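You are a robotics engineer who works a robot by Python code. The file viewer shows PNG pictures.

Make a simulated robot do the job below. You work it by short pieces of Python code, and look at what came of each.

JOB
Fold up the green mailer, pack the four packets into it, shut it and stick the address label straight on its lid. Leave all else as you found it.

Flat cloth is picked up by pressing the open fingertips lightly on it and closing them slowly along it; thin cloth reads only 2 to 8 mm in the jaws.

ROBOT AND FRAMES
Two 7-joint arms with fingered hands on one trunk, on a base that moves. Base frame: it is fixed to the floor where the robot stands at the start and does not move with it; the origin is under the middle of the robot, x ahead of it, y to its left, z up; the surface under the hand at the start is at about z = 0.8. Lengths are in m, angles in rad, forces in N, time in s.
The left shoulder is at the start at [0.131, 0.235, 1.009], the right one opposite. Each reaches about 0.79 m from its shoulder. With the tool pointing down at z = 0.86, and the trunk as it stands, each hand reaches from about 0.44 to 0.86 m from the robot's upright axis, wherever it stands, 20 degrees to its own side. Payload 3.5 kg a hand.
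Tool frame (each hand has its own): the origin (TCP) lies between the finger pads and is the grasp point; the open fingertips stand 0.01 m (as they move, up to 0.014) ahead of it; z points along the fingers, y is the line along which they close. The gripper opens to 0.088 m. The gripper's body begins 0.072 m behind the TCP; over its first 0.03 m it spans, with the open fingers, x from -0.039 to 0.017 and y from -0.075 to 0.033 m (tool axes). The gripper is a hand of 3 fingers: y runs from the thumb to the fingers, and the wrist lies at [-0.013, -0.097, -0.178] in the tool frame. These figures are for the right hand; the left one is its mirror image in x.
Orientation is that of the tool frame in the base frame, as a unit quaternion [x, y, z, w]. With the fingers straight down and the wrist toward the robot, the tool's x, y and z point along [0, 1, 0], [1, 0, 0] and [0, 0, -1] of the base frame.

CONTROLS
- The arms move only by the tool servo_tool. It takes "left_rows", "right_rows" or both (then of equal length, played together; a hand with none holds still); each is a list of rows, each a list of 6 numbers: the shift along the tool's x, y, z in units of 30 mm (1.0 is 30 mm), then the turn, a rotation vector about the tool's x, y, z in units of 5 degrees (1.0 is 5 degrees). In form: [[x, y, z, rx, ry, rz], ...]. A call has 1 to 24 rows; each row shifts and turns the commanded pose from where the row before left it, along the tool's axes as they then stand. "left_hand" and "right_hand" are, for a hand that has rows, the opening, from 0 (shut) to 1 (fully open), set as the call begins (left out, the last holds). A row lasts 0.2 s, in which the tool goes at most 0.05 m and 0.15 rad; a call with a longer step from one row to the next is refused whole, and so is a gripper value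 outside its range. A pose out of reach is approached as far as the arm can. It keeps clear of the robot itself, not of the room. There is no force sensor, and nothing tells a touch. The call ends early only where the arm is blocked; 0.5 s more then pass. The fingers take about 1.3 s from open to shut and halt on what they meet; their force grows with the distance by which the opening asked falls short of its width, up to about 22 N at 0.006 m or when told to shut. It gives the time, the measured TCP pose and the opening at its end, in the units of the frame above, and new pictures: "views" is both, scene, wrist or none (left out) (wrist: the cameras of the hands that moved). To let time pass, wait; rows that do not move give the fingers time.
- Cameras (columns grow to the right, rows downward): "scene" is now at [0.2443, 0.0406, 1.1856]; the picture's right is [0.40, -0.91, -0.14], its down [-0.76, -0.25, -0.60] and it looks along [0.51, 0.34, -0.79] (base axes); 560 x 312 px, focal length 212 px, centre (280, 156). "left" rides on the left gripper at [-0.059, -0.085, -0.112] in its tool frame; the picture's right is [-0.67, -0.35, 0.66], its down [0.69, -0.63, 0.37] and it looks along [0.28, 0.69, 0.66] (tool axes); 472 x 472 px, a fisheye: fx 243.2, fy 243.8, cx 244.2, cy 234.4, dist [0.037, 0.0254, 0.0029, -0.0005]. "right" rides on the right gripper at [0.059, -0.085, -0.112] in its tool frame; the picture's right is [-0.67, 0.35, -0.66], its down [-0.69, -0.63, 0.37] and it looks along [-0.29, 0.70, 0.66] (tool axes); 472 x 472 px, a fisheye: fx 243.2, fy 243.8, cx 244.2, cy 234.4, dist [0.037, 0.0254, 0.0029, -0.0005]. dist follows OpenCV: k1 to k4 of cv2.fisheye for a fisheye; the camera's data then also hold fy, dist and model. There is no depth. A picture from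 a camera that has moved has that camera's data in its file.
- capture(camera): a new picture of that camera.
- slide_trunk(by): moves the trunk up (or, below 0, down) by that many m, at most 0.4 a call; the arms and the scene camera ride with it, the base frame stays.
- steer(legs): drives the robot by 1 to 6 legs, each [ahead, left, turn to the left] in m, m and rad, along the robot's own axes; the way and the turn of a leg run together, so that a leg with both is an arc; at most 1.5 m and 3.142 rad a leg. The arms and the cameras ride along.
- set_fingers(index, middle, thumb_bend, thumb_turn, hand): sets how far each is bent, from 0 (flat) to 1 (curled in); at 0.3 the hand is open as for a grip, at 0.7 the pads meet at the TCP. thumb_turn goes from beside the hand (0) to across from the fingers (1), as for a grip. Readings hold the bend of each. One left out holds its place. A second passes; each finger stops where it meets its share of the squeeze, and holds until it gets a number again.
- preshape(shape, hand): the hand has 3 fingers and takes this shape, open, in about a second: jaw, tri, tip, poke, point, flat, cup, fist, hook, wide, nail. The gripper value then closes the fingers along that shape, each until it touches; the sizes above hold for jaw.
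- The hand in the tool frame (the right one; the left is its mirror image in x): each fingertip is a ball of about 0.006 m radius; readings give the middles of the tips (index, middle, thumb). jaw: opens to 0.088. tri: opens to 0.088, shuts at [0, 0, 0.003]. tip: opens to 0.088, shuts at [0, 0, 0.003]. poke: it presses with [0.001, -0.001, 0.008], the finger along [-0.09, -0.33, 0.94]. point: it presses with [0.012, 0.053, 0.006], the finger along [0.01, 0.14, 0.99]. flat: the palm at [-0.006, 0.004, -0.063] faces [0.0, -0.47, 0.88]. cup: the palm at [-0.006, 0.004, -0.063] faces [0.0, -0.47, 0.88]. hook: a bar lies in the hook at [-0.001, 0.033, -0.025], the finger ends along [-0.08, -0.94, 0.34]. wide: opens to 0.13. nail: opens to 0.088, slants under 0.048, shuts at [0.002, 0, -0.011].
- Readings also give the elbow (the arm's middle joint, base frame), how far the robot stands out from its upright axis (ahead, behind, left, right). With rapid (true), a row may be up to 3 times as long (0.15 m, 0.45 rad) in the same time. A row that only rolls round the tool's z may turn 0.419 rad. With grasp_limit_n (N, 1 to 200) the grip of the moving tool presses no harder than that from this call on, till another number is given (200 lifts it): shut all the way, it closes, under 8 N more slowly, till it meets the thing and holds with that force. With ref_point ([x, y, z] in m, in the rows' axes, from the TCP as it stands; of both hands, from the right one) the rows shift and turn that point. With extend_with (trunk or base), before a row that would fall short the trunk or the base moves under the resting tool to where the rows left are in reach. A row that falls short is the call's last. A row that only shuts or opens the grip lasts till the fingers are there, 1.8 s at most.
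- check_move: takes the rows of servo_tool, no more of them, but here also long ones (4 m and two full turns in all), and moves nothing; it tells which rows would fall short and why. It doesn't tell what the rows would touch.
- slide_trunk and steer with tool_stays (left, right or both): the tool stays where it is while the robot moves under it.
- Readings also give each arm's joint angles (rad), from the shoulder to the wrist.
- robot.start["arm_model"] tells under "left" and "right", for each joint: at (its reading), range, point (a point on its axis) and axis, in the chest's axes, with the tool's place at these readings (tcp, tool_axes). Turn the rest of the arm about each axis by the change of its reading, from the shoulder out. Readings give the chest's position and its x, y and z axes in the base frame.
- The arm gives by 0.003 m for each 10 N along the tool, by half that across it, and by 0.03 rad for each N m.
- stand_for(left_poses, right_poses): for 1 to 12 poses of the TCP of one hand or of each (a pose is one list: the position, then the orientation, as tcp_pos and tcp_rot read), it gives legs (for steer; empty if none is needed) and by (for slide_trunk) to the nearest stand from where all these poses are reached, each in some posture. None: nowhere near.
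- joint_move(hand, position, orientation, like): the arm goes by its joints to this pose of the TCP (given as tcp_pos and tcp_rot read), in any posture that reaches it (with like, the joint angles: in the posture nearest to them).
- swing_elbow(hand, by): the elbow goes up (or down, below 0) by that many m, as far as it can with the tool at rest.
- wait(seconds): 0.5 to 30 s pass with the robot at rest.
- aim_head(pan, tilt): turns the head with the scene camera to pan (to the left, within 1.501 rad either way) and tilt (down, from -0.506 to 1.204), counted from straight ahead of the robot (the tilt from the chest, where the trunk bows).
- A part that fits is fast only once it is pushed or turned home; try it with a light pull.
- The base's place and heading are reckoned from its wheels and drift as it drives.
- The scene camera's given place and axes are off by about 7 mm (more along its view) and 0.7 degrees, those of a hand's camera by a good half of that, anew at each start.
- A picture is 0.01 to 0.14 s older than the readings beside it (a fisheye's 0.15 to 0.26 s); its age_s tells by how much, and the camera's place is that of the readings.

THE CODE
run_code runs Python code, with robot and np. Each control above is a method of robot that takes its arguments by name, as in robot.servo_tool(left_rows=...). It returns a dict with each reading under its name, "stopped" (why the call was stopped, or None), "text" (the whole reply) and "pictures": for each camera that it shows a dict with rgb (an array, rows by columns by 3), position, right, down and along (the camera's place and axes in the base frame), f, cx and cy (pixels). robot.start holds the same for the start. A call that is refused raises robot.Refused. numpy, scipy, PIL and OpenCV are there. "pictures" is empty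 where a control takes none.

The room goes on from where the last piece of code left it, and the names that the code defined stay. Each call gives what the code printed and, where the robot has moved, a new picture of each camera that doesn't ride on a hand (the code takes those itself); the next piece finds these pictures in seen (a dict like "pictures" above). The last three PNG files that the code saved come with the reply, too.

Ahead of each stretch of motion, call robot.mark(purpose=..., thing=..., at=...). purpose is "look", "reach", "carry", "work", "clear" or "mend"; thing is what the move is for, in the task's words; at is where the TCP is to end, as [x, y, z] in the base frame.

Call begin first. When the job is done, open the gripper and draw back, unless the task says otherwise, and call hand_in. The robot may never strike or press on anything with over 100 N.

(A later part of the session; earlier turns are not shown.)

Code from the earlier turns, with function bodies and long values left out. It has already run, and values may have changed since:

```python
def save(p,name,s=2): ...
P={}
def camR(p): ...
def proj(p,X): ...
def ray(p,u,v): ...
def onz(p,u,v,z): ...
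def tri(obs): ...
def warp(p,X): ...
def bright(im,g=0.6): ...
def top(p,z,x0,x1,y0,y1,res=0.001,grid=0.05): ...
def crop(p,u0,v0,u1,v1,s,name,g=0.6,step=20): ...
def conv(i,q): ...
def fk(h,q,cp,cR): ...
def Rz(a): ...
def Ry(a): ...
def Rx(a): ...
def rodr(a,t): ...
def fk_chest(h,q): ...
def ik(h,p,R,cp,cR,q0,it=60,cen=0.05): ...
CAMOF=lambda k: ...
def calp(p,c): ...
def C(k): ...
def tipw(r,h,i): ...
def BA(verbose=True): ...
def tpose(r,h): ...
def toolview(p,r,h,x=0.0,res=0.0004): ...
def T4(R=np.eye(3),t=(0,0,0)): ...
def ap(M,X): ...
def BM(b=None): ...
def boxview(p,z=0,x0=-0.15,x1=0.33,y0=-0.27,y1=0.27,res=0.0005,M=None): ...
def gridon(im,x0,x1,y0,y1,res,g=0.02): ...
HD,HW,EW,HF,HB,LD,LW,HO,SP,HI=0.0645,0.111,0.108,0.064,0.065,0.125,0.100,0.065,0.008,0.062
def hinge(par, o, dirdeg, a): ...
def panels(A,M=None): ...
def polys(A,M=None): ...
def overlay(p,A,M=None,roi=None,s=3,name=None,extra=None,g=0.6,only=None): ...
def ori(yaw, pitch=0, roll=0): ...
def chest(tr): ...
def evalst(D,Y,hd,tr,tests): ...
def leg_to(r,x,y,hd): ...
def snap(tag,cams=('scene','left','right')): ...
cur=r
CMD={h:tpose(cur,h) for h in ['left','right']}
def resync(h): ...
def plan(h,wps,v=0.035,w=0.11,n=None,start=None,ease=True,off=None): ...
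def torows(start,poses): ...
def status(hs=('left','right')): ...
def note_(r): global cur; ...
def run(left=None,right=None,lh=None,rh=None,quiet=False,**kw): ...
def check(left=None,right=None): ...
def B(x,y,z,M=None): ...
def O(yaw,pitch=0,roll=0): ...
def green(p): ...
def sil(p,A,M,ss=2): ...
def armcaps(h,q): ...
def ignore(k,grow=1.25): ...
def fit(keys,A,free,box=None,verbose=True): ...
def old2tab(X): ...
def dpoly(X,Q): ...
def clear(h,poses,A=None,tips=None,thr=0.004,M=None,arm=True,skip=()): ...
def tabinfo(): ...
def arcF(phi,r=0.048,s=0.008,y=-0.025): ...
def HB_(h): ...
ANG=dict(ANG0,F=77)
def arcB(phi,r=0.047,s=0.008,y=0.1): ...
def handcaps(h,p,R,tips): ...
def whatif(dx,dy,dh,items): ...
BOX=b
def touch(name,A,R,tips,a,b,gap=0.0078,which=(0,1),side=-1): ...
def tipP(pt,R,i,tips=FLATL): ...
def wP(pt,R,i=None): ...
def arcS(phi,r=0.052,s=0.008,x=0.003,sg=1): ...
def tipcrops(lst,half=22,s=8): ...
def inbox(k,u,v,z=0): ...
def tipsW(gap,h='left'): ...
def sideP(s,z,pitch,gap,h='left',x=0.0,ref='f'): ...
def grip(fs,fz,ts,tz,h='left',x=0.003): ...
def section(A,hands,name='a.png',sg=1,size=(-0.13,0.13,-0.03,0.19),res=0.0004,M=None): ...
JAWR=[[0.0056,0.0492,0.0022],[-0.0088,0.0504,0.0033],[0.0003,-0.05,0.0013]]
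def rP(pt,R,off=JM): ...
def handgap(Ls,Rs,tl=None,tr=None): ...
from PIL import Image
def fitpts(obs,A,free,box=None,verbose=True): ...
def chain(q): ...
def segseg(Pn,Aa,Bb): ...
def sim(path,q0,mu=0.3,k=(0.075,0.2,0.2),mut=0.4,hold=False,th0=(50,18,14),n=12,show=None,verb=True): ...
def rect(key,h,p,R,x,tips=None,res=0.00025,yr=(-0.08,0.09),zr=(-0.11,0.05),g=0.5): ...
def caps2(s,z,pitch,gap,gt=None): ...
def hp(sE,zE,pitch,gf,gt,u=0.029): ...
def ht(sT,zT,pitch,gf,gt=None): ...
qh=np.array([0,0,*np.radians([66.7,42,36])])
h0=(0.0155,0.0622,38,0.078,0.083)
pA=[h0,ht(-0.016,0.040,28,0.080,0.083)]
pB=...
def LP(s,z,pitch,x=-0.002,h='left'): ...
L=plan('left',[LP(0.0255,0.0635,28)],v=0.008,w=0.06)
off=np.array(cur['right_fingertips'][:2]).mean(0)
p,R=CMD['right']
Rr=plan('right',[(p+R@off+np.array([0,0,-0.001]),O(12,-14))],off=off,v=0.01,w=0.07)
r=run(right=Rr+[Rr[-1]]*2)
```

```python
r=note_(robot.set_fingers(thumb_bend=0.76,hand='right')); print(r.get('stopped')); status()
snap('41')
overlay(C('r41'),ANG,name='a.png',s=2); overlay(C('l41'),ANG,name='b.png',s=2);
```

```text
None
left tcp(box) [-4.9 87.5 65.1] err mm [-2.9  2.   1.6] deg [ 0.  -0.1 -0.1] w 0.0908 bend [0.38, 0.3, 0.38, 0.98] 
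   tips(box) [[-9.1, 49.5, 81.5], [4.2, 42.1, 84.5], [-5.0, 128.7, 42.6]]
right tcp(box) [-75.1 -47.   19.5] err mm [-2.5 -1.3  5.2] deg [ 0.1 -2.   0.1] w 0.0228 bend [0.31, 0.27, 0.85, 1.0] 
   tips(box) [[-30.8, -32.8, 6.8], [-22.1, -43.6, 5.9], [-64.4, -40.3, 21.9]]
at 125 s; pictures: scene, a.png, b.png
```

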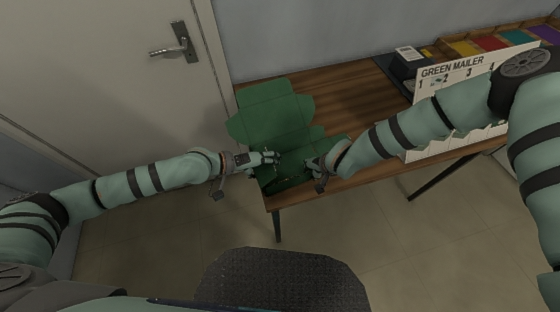

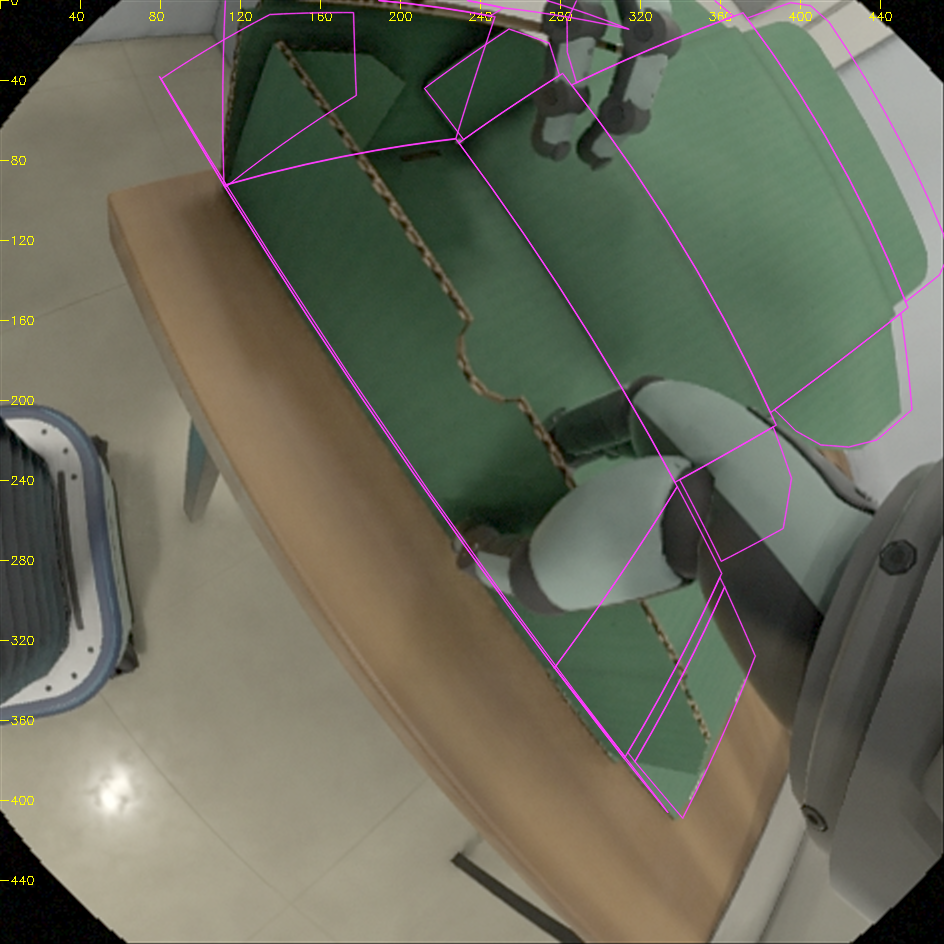

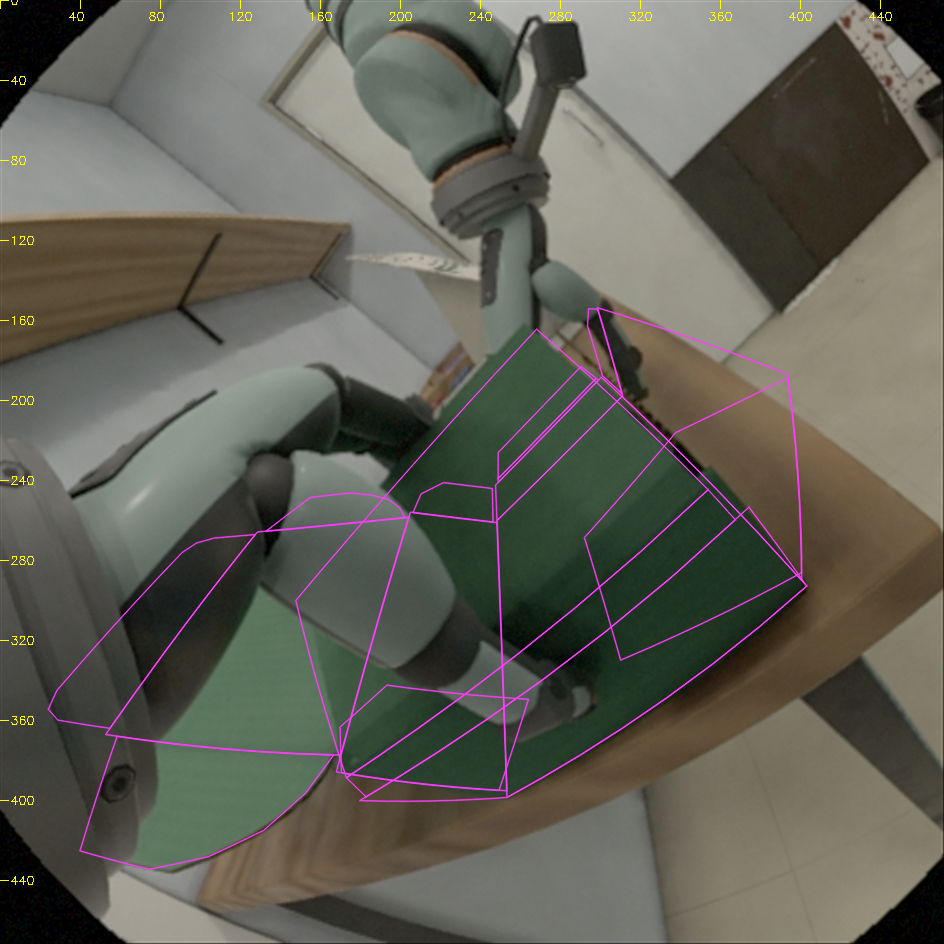

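```python
obs=[('r41','F',(0.064,-0.108),(140,22)),('l41','oL',(0.065,0.0645),(356,233)),('l41','iL',(0.062,0.059),(263,163)),('l41','oL',(0.065,-0.0645),(171,384))]
b_,A_=fitpts(obs,dict(ANG,F=100,oL=77),['F','oL','iL']); ANG.update(A_)
crop(C('r41'),100,0,320,120,5,'a.png',g=0.5)
overlay(C('r41'),ANG,roi=(100,0,320,120),s=5,name='b.png',g=0.5); overlay(C('s41'),ANG,roi=(200,70,380,220),s=5,name='c.png');
```

```text
{'F': 92.4, 'oL': 77.6, 'iL': 24.3} res [2.3 2.  2.7 7.6]
at 125 s; pictures: a.png, b.png, c.png
```

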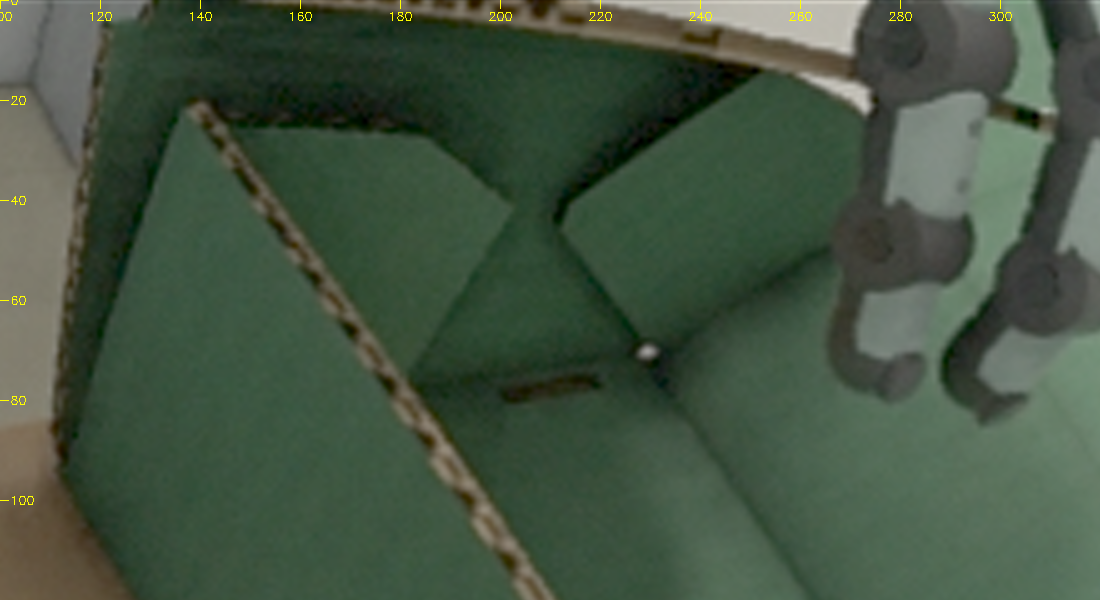

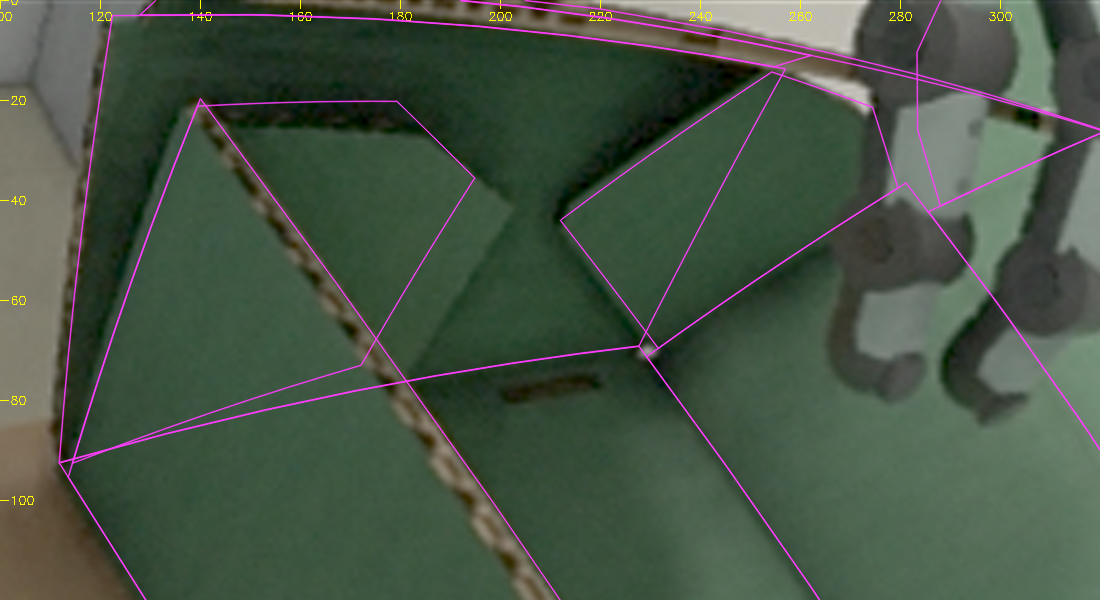

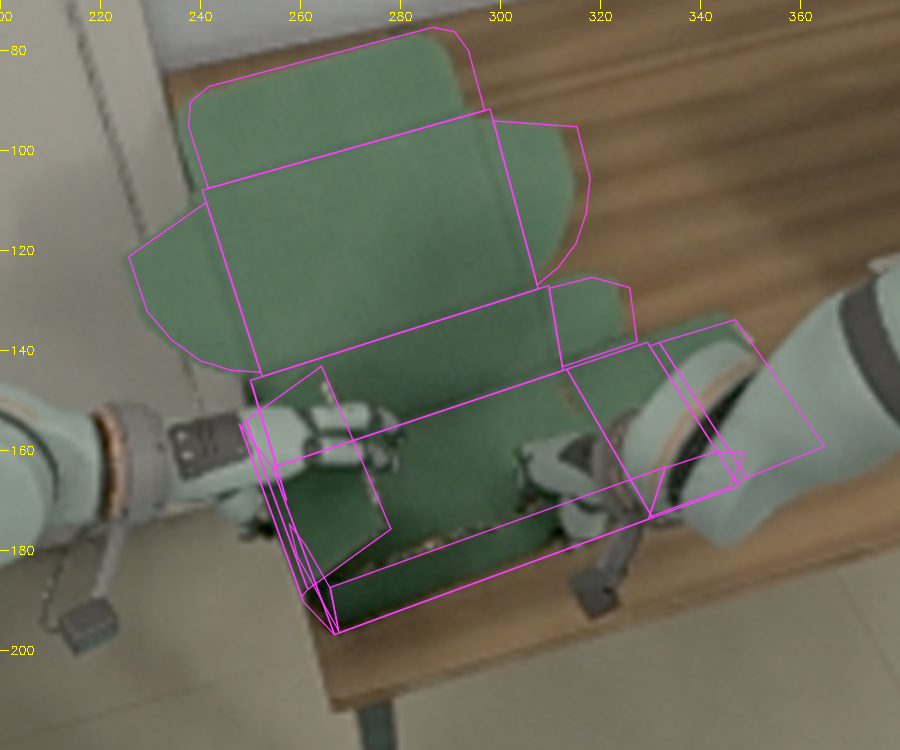

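```python
ANG.update(eFL=90,B=55.7)
snap('42')
b2,A2=fit(['s42','l42','r42'],ANG,['x','y','h','lid','flap','F'])
overlay(C('r42'),A2,M=BM(b2),name='a.png',s=2); overlay(C('s42'),A2,M=BM(b2),roi=(200,70,380,220),s=5,name='c.png')
print(np.round(polys(A2)['flap'],3))
print({k:cur[k] for k in cur if 'chest' in k or 'elbow' in k})
```

```text
{'x': 0.2965, 'y': 0.4446, 'h': 16.2, 'lid': -20.1, 'flap': -0.9, 'F': 91.3} sens [ 7.01  5.28 13.11  6.55  2.29  0.82]
[[ 0.203 -0.096  0.127]
 [ 0.236 -0.096  0.149]
 [ 0.247 -0.09   0.157]
 [ 0.252 -0.076  0.161]
 [ 0.252  0.076  0.161]
 [ 0.247  0.09   0.157]
 [ 0.236  0.096  0.149]
 [ 0.203  0.096  0.127]]
{'left_elbow': [0.1009, 0.9365, 1.0527], 'right_elbow': [0.1481, 0.1717, 1.2429], 'chest position': [-0.1536, 0.5221, 1.2253], 'chest axes': [[0.9822, -0.1765, -0.0642], [0.1769, 0.9842, -0.0001], [0.0632, -0.0113, 0.9979]]}
at 125 s; pictures: a.png, c.png
```

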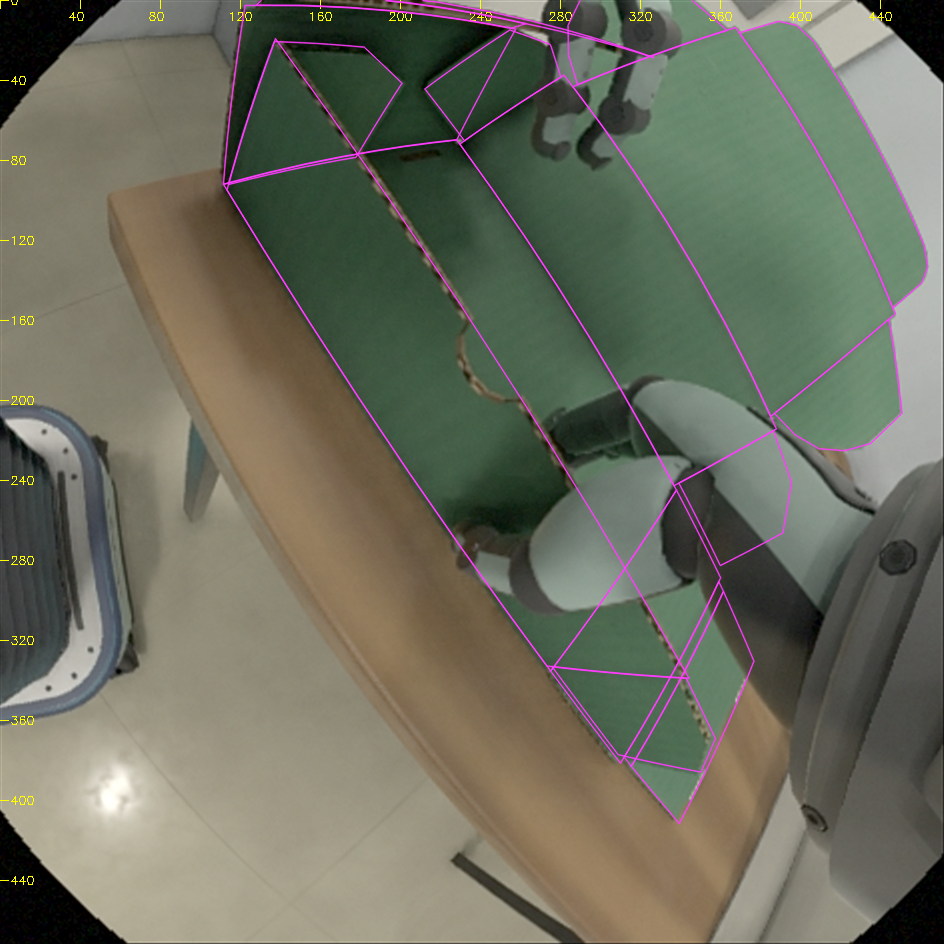

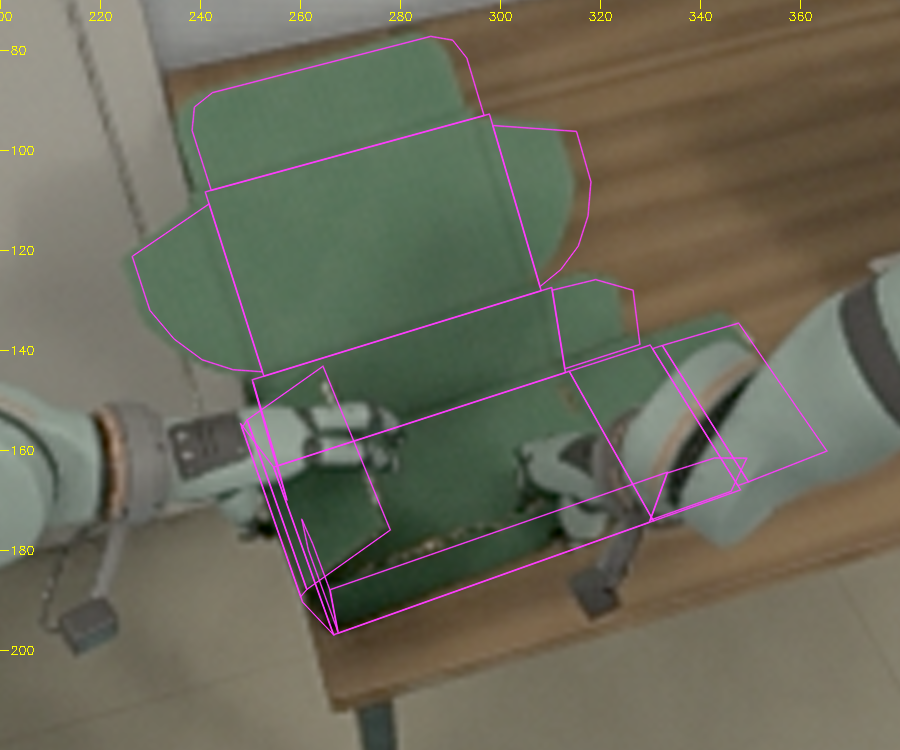

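```python
ims=[crop(C(k),210,65,380,220,4,None,g=0.6) for k in ['s38','s39','s40','s42']]
Image.fromarray(np.vstack([np.hstack(ims[:2]),np.hstack(ims[2:])])).save('a.png')
for k in ['s38','s39','s40','s41','s42']: print(k,np.round(P[k]['position'],4),np.round(P[k]['right'],4),np.round(P[k]['along'],4),P[k].get('age_s'))
```

```text
s38 [-0.0422  0.5122  1.413 ] [-0.0785 -0.9969 -0.0053] [ 0.5265 -0.037  -0.8493] 0.03
s39 [-0.0426  0.5121  1.4137] [-0.0785 -0.9969 -0.0053] [ 0.527  -0.037  -0.8491] 0.026
s40 [-0.0432  0.5114  1.4137] [-0.0786 -0.9969 -0.0059] [ 0.5274 -0.0366 -0.8488] 0.015
s41 [-0.0437  0.5108  1.4137] [-0.0786 -0.9969 -0.0063] [ 0.5277 -0.0362 -0.8487] 0.015
s42 [-0.0437  0.5108  1.4137] [-0.0786 -0.9969 -0.0063] [ 0.5277 -0.0362 -0.8487] 0.015
at 125 s; pictures: a.png
```

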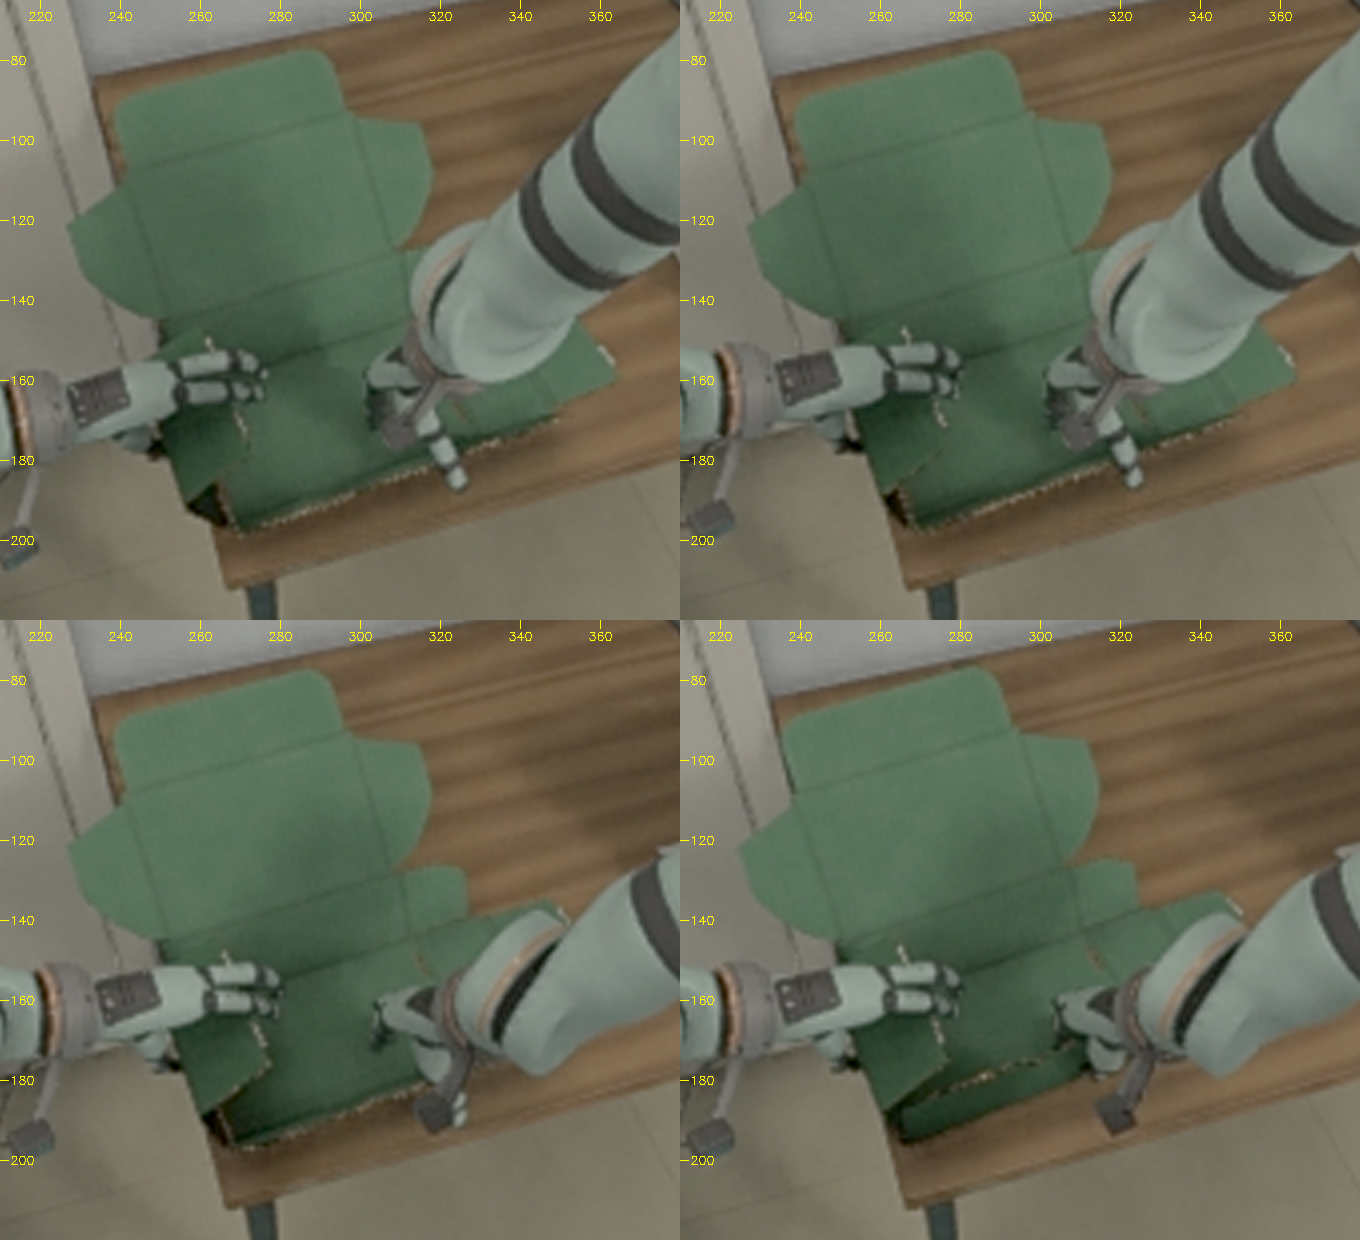

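```python
b3,A3=fit(['s42'],A2,['x','y','h'],box=b2)
BOX.update(b3); ANG.update(A3)
overlay(C('s42'),ANG,roi=(200,70,380,220),s=5,name='c.png')
status()
def edgeP(A,y=0.0): return ap(panels(A,BM())[0]['flap'],(0.06,y,0))
def hookP(A,y,yaw,pitch,u=0.02,back=0.0):
    R=O(yaw,pitch); T=np.array(JAWR); k=np.array([0,0.027,-0.063]); d=T[0]-k; d[0]=0; d/=np.linalg.norm(d)
    c=np.array([0,T[0][1],T[0][2]])-d*u+(0.0085+back)*np.array([0,-d[2],d[1]])
    return (edgeP(A,y)-R@c,R)
print(JAWR)
A0=dict(ANG,F=77)
seq=[dict(A0,B=62,lid=-12),dict(A0,B=69,lid=-4),dict(A0,B=76,lid=3,flap=1),dict(A0,B=84,lid=11,flap=3)]
Y=-0.02; YW=20
h1=hookP(A0,Y,YW,-15,back=0.012)
p,R=CMD['right']
W=[(p+np.array([0,0,0.03]),R),(p+np.array([0,0,0.08]),O(14,-12)),(B(0.03,-0.05,0.16),O(16,-10)),(h1[0]+B(-0.04,0,0.055)-B(0,0,0),O(20,-12)),(h1[0]+B(-0.002,0,0.03)-B(0,0,0),h1[1]),h1]
Ra=plan('right',W,v=0.04)
Rb=plan('right',[hookP(a,Y,YW,pt) for a,pt in zip(seq,(-15,-12,-8,-5))],start=Ra[-1],v=0.03)
check(right=Ra+Rb); clear('right',Ra,A0,tips=JAWR); handgap([CMD['left']],Ra+Rb,tr=JAWR)
for p,R in Ra+Rb: print(np.round(ap(np.linalg.inv(BM()),p),3),end=' ')
clear('left',[CMD['left']],dict(seq[-1]),arm=False,thr=0.02)
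```

```text
{'x': 0.3011, 'y': 0.4475, 'h': 18.6} sens [0.8  0.83 2.42]
left tcp(box) [-6.2 86.4 65.1] err mm [-2.9  2.1  1.6] deg [ 0.  -0.1 -0.1] w 0.0908 bend [0.38, 0.3, 0.38, 0.98] 
   tips(box) [[-11.6, 48.5, 81.5], [1.4, 40.7, 84.5], [-5.0, 127.6, 42.6]]
right tcp(box) [-80.7 -45.8  19.5] err mm [-2.6 -1.2  5.2] deg [ 0.  -2.   0.1] w 0.0228 bend [0.31, 0.27, 0.85, 1.0] 
   tips(box) [[-35.9, -33.0, 6.8], [-27.6, -44.0, 5.9], [-69.7, -39.5, 21.9]]
[[0.0056, 0.0492, 0.0022], [-0.0088, 0.0504, 0.0033], [0.0003, -0.05, 0.0013]]
right right hand would fall short: row 11, 12, 13 (row 11: the arm is stretched; short by 0.042 m and 0.035 rad; another posture of the arm reaches the last pose; with extend_with the robot looks for a place from which the rows are in reach)
right fingertips at the last pose, as now bent (base frame): [[0.36, 0.456, 1.034], [0.373, 0.449, 1.035], [0.333, 0.432, 1.044]]
right n 13 joint margin 0.32 ikerr 0.0978 {}
hand gap (np.float64(0.062), 3, 'tip1', 'tip0')
[-0.078 -0.045  0.03 ] [-0.078 -0.045  0.063] [-0.077 -0.045  0.099] [-0.055 -0.046  0.123] [-0.013 -0.049  0.143] [ 0.029 -0.05   0.16 ] [ 0.065 -0.047  0.176] [ 0.103 -0.041  0.192] [ 0.142 -0.034  0.205] [ 0.178 -0.029  0.212] [ 0.217 -0.028  0.2  ] [ 0.228 -0.029  0.174] [ 0.228 -0.029  0.157] [ 0.22  -0.03   0.164] [ 0.203 -0.031  0.178] [ 0.18  -0.033  0.194] [ 0.157 -0.033  0.209] [ 0.132 -0.033  0.221] [ 0.106 -0.033  0.231] [ 0.079 -0.032  0.236] [ 0.052 -0.032  0.237] [ 0.03  -0.032  0.238] [ 0.018 -0.032  0.238] left n 1 joint margin 9.00 ikerr 0.0000 {'eFL/tip2': (np.float64(13.2), 0), 'eBL/tip2': (np.float64(10.3), 0), 'oL/tbase': (np.float64(9.8), 0), 'oL/tip2': (np.float64(-1.5), 0), 'sL/tbase': (np.float64(8.9), 0), 'sL/tip2': (np.float64(0.4), 0), 'iL/f1': (np.float64(7.4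), 0), 'iL/tbase': (np.float64(9.0), 0), 'iL/tip0': (np.float64(0.4), 0), 'iL/tip2': (np.float64(6.5), 0), 'iL/tip1': (np.float64(9.8), 0), 'iL/f0': (np.float64(-1.4), 0)}
at 125 s; pictures: scene, c.png
```

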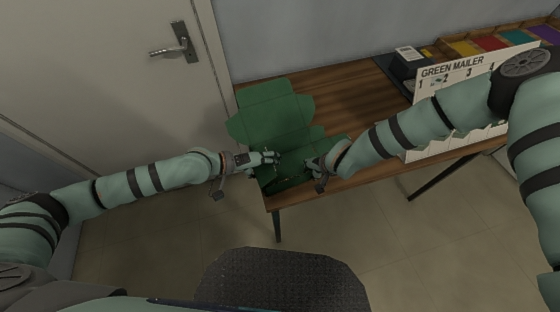

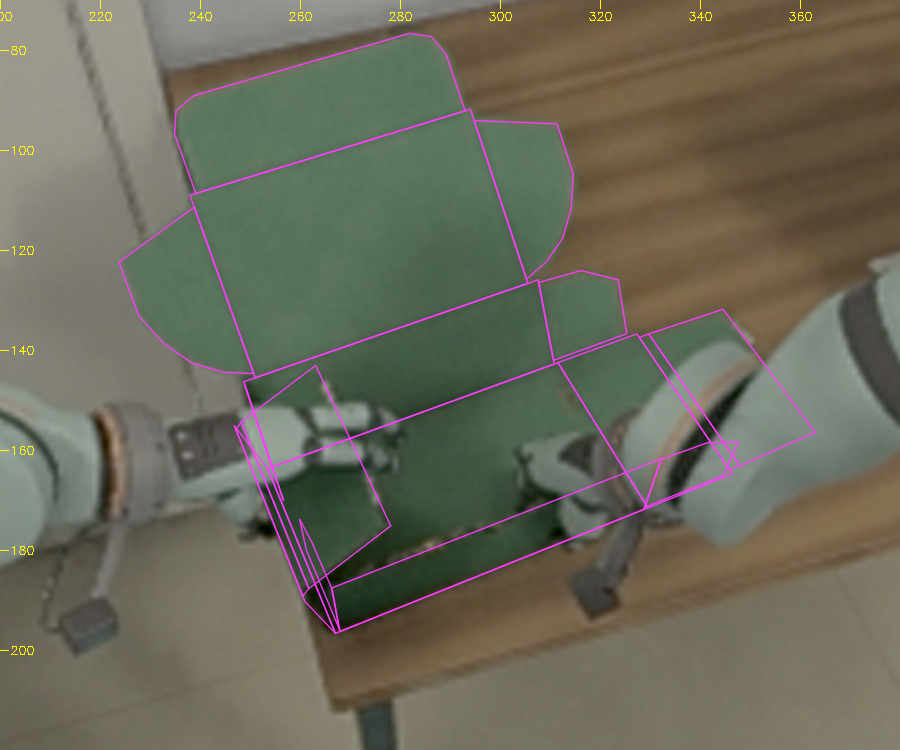

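```python
def hookP(A,y,yaw,pitch,u=0.018,back=0.0,gap=0.055):
    R=O(yaw,pitch); T=np.array(tipsW(gap,'right')); k=np.array([0,0.027,-0.063]); d=T[0]-k; d[0]=0; d/=np.linalg.norm(d)
    c=np.array([0,T[0][1],T[0][2]])-d*u+(0.0075+back)*np.array([0,-d[2],d[1]])*-1
    return (edgeP(A,y)-R@c,R)
Y=-0.035; YW=3; TH=tipsW(0.055,'right')
h1=hookP(A0,Y,YW,8,back=0.008,u=0.02)
print('tip',ap(np.linalg.inv(BM()),h1[0]+h1[1]@np.array(TH[0])),'edge',ap(np.linalg.inv(BM()),edgeP(A0,Y)))
dB=lambda x,y,z:B(x,y,z)-B(0,0,0)
p,R=CMD['right']
R0_=plan('right',[(p+np.array([0,0,0.003]),R),(p+np.array([0,0,0.02]),R),(p+np.array([0,0,0.075]),O(10,-10))],n=4,ease=False)
R0_=[(p+np.array([0,0,z]),R) for z in (0.0,0.004,0.02,0.05,0.08)]
W=[(B(0.03,-0.05,0.155),O(8,-4)),(h1[0]+dB(-0.05,0,0.045),O(4,6)),(h1[0]+dB(-0.004,0,0.032),h1[1]),h1]
Ra=plan('right',W,v=0.042,start=R0_[-1])
Rb=plan('right',[hookP(a,Y,yw,pt) for a,pt,yw in zip(seq,(4,0,0,0),(5,10,15,20))],start=Ra[-1],v=0.03)
check(right=(R0_+Ra+Rb)[:24]); clear('right',R0_+Ra,A0,tips=TH); handgap([CMD['left']],Ra+Rb,tr=TH)
for p,R in Ra+Rb: print(np.round(ap(np.linalg.inv(BM()),p),3),end=' ')
```

```text
tip [ 0.24138823 -0.0305504   0.13764934] edge [ 0.2520215 -0.035      0.1607228]
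right every row is in reach
right fingertips at the last pose, as now bent (base frame): [[0.374, 0.443, 1.035], [0.386, 0.437, 1.036], [0.345, 0.42, 1.041]]
right n 15 joint margin 0.40 ikerr 0.0000 {'table/tip0': (np.float64(-1.4), 0), 'table/tip1': (np.float64(-1.5), 0), 'base/tip0': (np.float64(-3.9), 0), 'base/tip1': (np.float64(-4.0), 0), 'F/tbase': (np.float64(2.7), 0), 'flap/tip0': (np.float64(-5.8), 14), 'flap/tip1': (np.float64(-4.5), 14)}
hand gap (np.float64(0.071), 1, 'tip1', 'tip0')
[-0.065 -0.046  0.104] [-0.038 -0.048  0.123] [-0.003 -0.05   0.142] [ 0.033 -0.05   0.156] [ 0.071 -0.047  0.168] [ 0.111 -0.042  0.177] [ 0.15  -0.038  0.182] [ 0.194 -0.037  0.175] [ 0.207 -0.037  0.156] [ 0.208 -0.037  0.137] [ 0.203 -0.037  0.147] [ 0.191 -0.038  0.165] [ 0.173 -0.039  0.185] [ 0.151 -0.04   0.201] [ 0.127 -0.042  0.214] [ 0.101 -0.044  0.224] [ 0.075 -0.045  0.23 ] [ 0.048 -0.047  0.233] [ 0.026 -0.048  0.234] [ 0.015 -0.048  0.234]
at 125 s; pictures: scene
```

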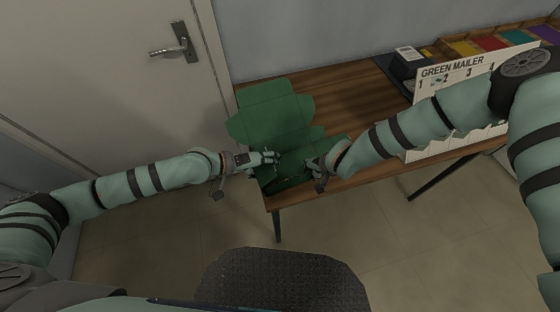

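```python
def hookP(A,y,yaw,pitch,u=0.018,back=0.0,gap=0.055):
    R=O(yaw,pitch); T=np.array(tipsW(gap,'right')); k=np.array([0,0.027,-0.063]); d=T[0]-k; d[0]=0; d/=np.linalg.norm(d)
    c=np.array([0,T[0][1],T[0][2]])-d*u+(0.0075+back)*np.array([0,-d[2],d[1]])
    return (edgeP(A,y)-R@c,R)
h1=hookP(A0,Y,YW,8,back=0.007,u=0.02)
print('tip',ap(np.linalg.inv(BM()),h1[0]+h1[1]@np.array(TH[0])),'edge',ap(np.linalg.inv(BM()),edgeP(A0,Y)))
W=[(B(0.03,-0.05,0.155),O(8,-4)),(B(0.15,-0.04,0.18),O(4,6)),(h1[0]+dB(-0.012,0,0.038),h1[1]),(h1[0]+dB(-0.002,0,0.02),h1[1]),h1]
Ra=plan('right',W,v=0.042,start=R0_[-1])
Rb=plan('right',[hookP(a,Y,yw,pt) for a,pt,yw in zip(seq,(2,0,0,0),(5,10,15,20))],start=Ra[-1],v=0.03)
check(right=(R0_+Ra+Rb)[:24]); clear('right',R0_+Ra,A0,tips=TH,thr=0.008); handgap([CMD['left']],Ra+Rb,tr=TH)
for p,R in Ra+Rb: print(np.round(ap(np.linalg.inv(BM()),p),3),end=' ')
```

```text
tip [ 0.27051419 -0.02902398  0.1446742 ] edge [ 0.2520215 -0.035      0.1607228]
right right hand would fall short: row 16 (row 16: the arm is stretched; short by 0.007 m and 0.0 rad; another posture of the arm reaches the last pose; with extend_with the robot looks for a place from which the rows are in reach)
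right fingertips at the last pose, as now bent (base frame): [[0.407, 0.459, 1.035], [0.42, 0.452, 1.036], [0.378, 0.437, 1.042]]
right n 16 joint margin 0.03 ikerr 0.0304 {'table/tip0': (np.float64(-1.4), 0), 'table/tip1': (np.float64(-1.5), 0), 'base/tip0': (np.float64(-3.9), 0), 'base/tip1': (np.float64(-4.0), 0), 'F/tbase': (np.float64(2.7), 0), 'lid/tip2': (np.float64(3.0), 15), 'flap/tip2': (np.float64(0.5), 15)}
hand gap (np.float64(0.071), 1, 'tip1', 'tip0')
[-0.065 -0.046  0.104] [-0.039 -0.048  0.122] [-0.005 -0.05   0.141] [ 0.03  -0.05   0.155] [ 0.066 -0.048  0.166] [ 0.104 -0.044  0.174] [ 0.142 -0.041  0.18 ] [ 0.184 -0.038  0.181] [ 0.221 -0.036  0.182] [ 0.236 -0.036  0.16 ] [ 0.237 -0.036  0.144] [ 0.229 -0.036  0.152] [ 0.213 -0.036  0.167] [ 0.191 -0.037  0.184] [ 0.168 -0.038  0.201] [ 0.144 -0.039  0.214] [ 0.118 -0.04   0.225] [ 0.091 -0.041  0.232] [ 0.063 -0.042  0.234] [ 0.041 -0.043  0.235] [ 0.029 -0.043  0.235]
at 125 s; pictures: scene
```

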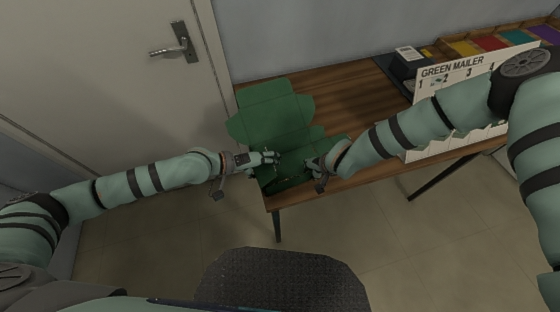

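```python
G=0.062; TH=tipsW(G,'right')
h1=hookP(A0,Y,YW,11,back=0.005,u=0.017,gap=G)
W=[(B(0.03,-0.05,0.155),O(8,-4)),(B(0.15,-0.04,0.18),O(4,8)),(h1[0]+dB(-0.012,0,0.036),h1[1]),(h1[0]+dB(-0.001,0,0.018),h1[1]),h1]
Ra=plan('right',W,v=0.042,start=R0_[-1])
seq=[dict(A0,B=60,lid=-13),dict(A0,B=69,lid=-4),dict(A0,B=76,lid=3,flap=1),dict(A0,B=84,lid=11,flap=3)]
Rb=plan('right',[hookP(a,Y,yw,pt,gap=G,u=u) for a,pt,yw,u in zip(seq,(2,-5,-5,-3),(4,10,15,20),(0.016,0.018,0.02,0.02))],start=Ra[-1],v=0.03)
check(right=(R0_+Ra+Rb)[:24]); clear('right',R0_+Ra,A0,tips=TH,thr=0.008); handgap([CMD['left']],Ra+Rb,tr=TH)
for p,R in Ra+Rb: print(np.round(ap(np.linalg.inv(BM()),p),3),end=' ')
```

```text
right every row is in reach
right fingertips at the last pose, as now bent (base frame): [[0.383, 0.45, 1.033], [0.395, 0.444, 1.034], [0.354, 0.427, 1.042]]
right n 15 joint margin 0.16 ikerr 0.0026 {'table/tip0': (np.float64(-1.9), 0), 'table/tip1': (np.float64(-2.1), 0), 'base/tip0': (np.float64(-4.4), 0), 'base/tip1': (np.float64(-4.6), 0), 'F/tbase': (np.float64(3.4), 0), 'lid/tip2': (np.float64(4.4), 14), 'flap/tip2': (np.float64(4.4), 14)}
hand gap (np.float64(0.07), 0, 'tip1', 'tip0')
[-0.064 -0.046  0.105] [-0.035 -0.048  0.124] [ 0.002 -0.05   0.144] [ 0.041 -0.05   0.158] [ 0.082 -0.047  0.17 ] [ 0.124 -0.042  0.178] [ 0.167 -0.039  0.181] [ 0.212 -0.036  0.181] [ 0.232 -0.036  0.163] [ 0.232 -0.036  0.145] [ 0.225 -0.036  0.154] [ 0.209 -0.036  0.169] [ 0.187 -0.037  0.187] [ 0.165 -0.038  0.204] [ 0.141 -0.04   0.217] [ 0.115 -0.041  0.227] [ 0.087 -0.042  0.232] [ 0.06  -0.043  0.234] [ 0.038 -0.044  0.235] [ 0.026 -0.044  0.235]
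at 125 s; pictures: scene
```

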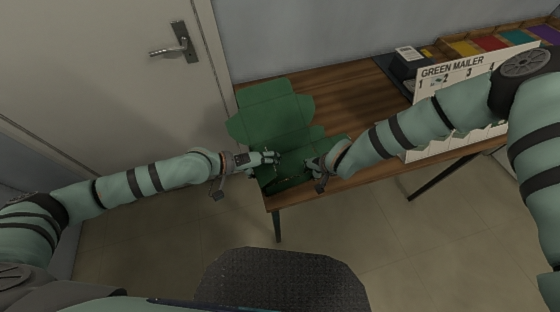

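```python
robot.mark(purpose='clear',thing='front wall of the green mailer',at=[float(x) for x in R0_[-1][0]])
r=run(right=R0_[1:],rh=1.0,quiet=True)
Ra1=plan('right',W[:3],v=0.042)
robot.mark(purpose='reach',thing='lid of the green mailer',at=[float(x) for x in h1[0]])
r=run(right=Ra1+Ra1[-1:],rh=G/0.088); status(['left'])
snap('43')
b2,A2=fit(['s43','l43','r43'],dict(ANG,F=78),['x','y','h','lid','F'])
overlay(C('r43'),A2,M=BM(b2),name='a.png',s=2); overlay(C('l43'),A2,M=BM(b2),name='b.png',s=2); overlay(C('s43'),A2,M=BM(b2),roi=(200,70,380,220),s=5,name='c.png');
```

```text
right tcp(box) [219.  -36.4 183.6] err mm [-1.4 -0.4  2.1] deg [ 0.  -0.1  0.2] w 0.0638 bend [0.42, 0.42, 0.41, 0.99] 
   tips(box) [[255.6, -29.8, 187.1], [256.2, -43.3, 187.6], [183.1, -37.8, 173.7]]
left tcp(box) [-5.  86.  63.3] err mm [-1.6  1.7 -0.2] deg [-0.1  0.  -0.1] w 0.0903 bend [0.35, 0.3, 0.38, 0.97] 
   tips(box) [[-11.2, 46.0, 80.8], [2.7, 40.4, 82.7], [-4.3, 127.4, 41.4]]
{'x': 0.3055, 'y': 0.4461, 'h': 20.5, 'lid': -20.3, 'F': 78.2} sens [ 5.7   5.48 12.94  5.08  3.35]
at 129 s; pictures: scene, a.png, b.png, c.png
```

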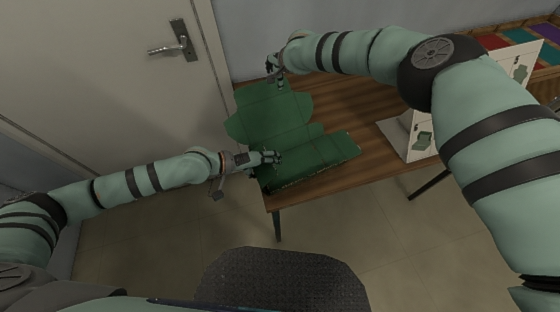

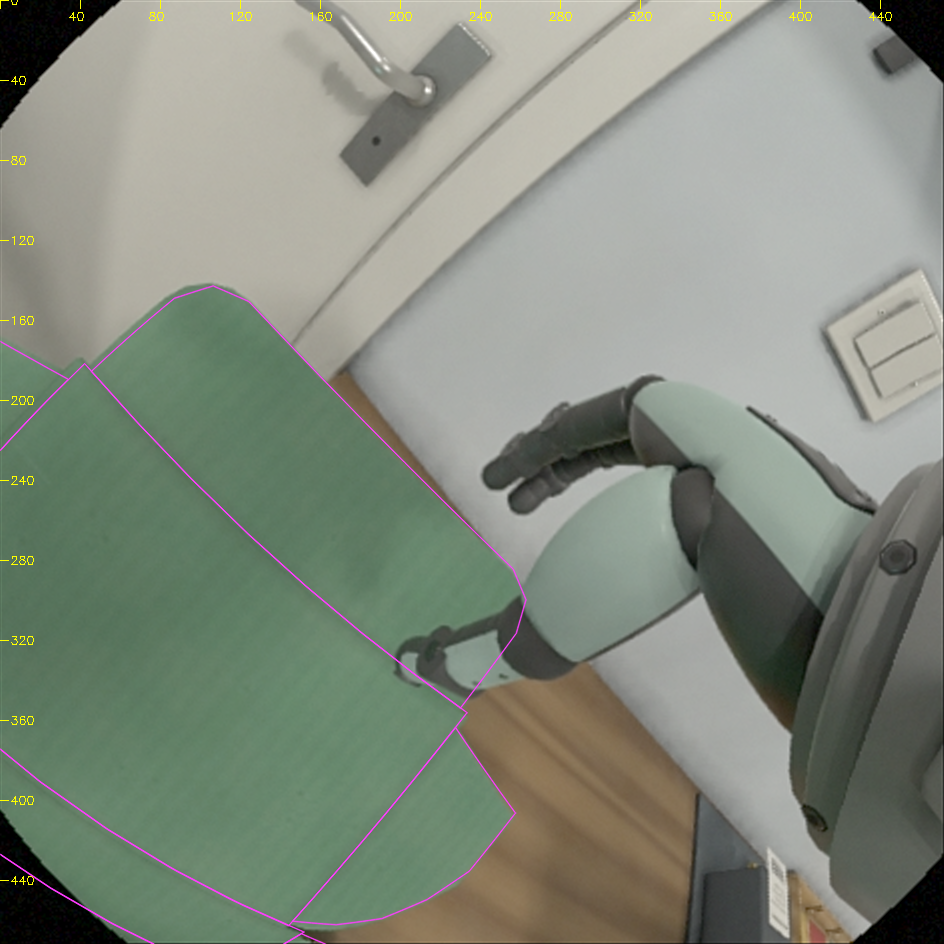

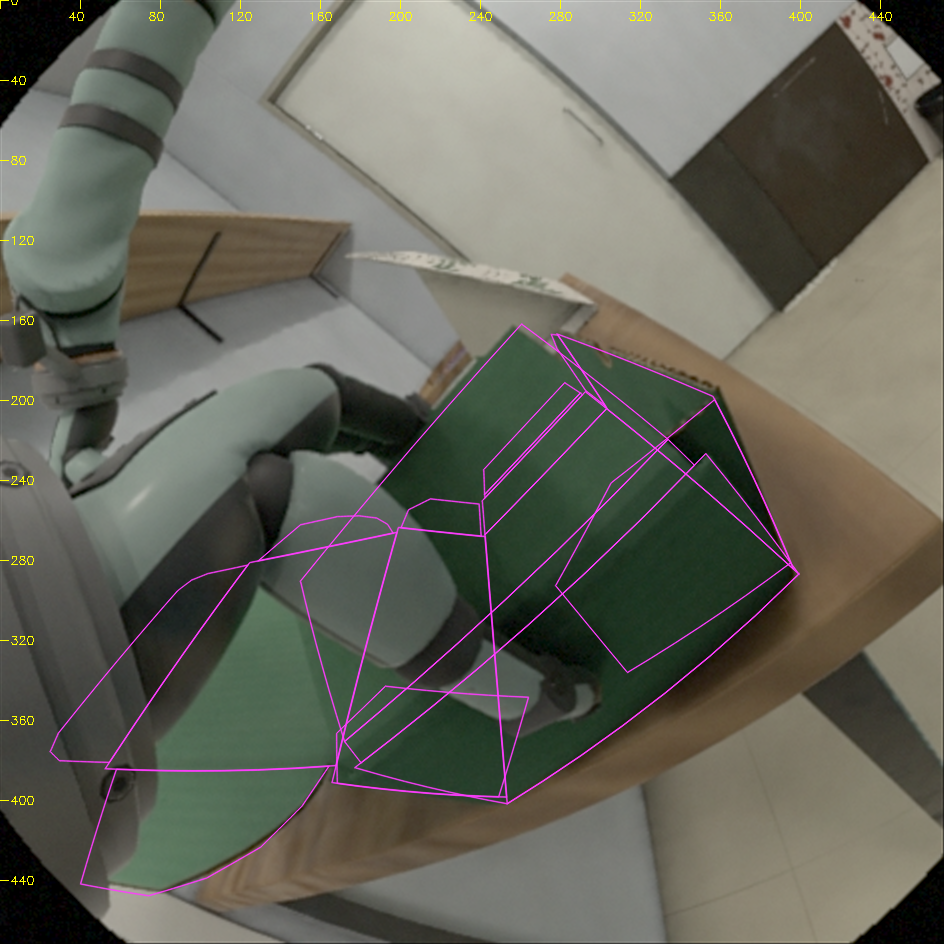

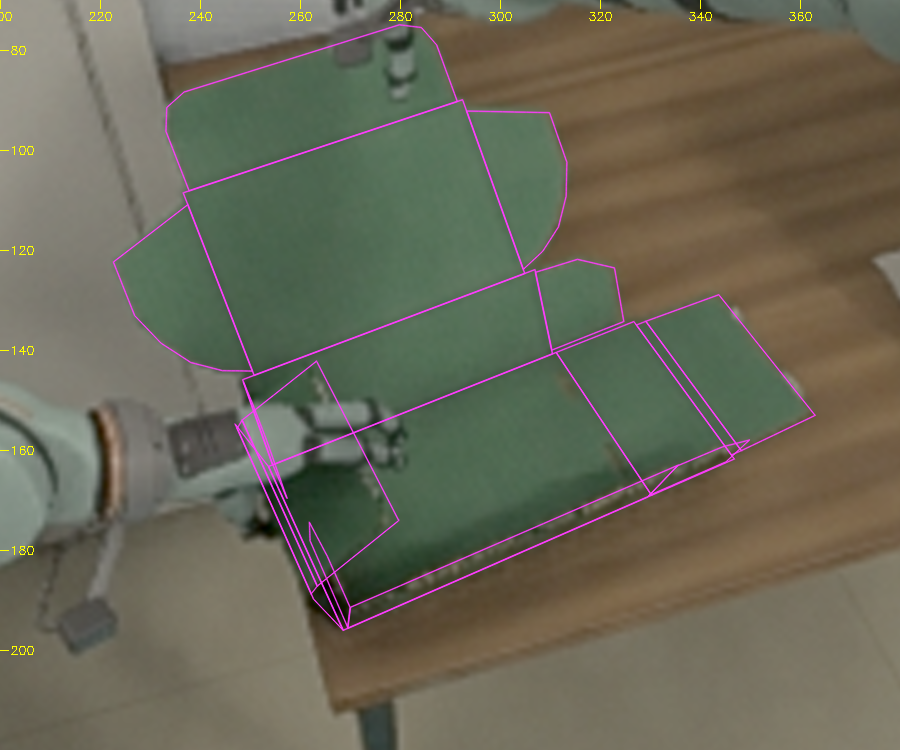

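```python
BOX.update(b2); ANG.update(A2); A0=dict(ANG)
Y=-0.046; YW=1
h1=hookP(A0,Y,YW,11,back=0.005,u=0.017,gap=G)
seq=[dict(A0,B=60,lid=-13),dict(A0,B=69,lid=-4),dict(A0,B=76,lid=3,flap=1),dict(A0,B=84,lid=11,flap=3)]
Ra=plan('right',[(h1[0]+dB(-0.001,0,0.02),h1[1]),h1],v=0.02,n=3)
Rb=plan('right',[hookP(a,Y,yw,pt,gap=G,u=u) for a,pt,yw,u in zip(seq,(2,-5,-5,-3),(2,8,13,18),(0.016,0.018,0.02,0.02))],start=Ra[-1],v=0.025)
check(right=Ra+Rb); clear('right',Ra,A0,tips=TH,thr=0.008)
robot.mark(purpose='work',thing='back wall and lid of the green mailer',at=[float(x) for x in Rb[-1][0]])
r=run(right=Ra+Rb+Rb[-1:]); status(['left'])
snap('44')
b2,A2=fit(['s44','l44','r44'],seq[-1],['x','y','h','lid','B','F'])
overlay(C('r44'),A2,M=BM(b2),name='a.png',s=2); overlay(C('l44'),A2,M=BM(b2),name='b.png',s=2); overlay(C('s44'),A2,M=BM(b2),roi=(200,70,380,220),s=5,name='c.png');
```

```text
right every row is in reach
right fingertips at the last pose, as now bent (base frame): [[0.372, 0.43, 1.033], [0.381, 0.419, 1.034], [0.317, 0.38, 1.038]]
right n 3 joint margin 0.16 ikerr 0.0034 {'lid/tip2': (np.float64(4.2), 2), 'flap/tip2': (np.float64(4.2), 2)}
right tcp(box) [ 21.4 -52.9 237.2] err mm [-4.6  1.6  2.1] deg [-0.1 -0.3  0.1] w 0.0637 bend [0.42, 0.41, 0.41, 0.99] 
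   tips(box) [[54.9, -37.1, 231.7], [59.0, -50.0, 232.4], [-14.2, -63.9, 236.2]]
left tcp(box) [-6.3 88.7 63.2] err mm [-2.   1.4 -0.3] deg [ 0.  -0.1 -0.1] w 0.0833 bend [0.3, 0.3, 0.34, 0.97] 
   tips(box) [[-14.3, 44.4, 84.9], [-0.2, 42.7, 82.6], [-4.6, 132.4, 39.0]]
{'x': 0.3, 'y': 0.4231, 'h': 12.6, 'lid': -0.1, 'B': 89.4, 'F': 62.8} sens [ 6.36  4.69 10.32  8.76 11.62  3.94]
at 133 s; pictures: scene, a.png, b.png, c.png
```

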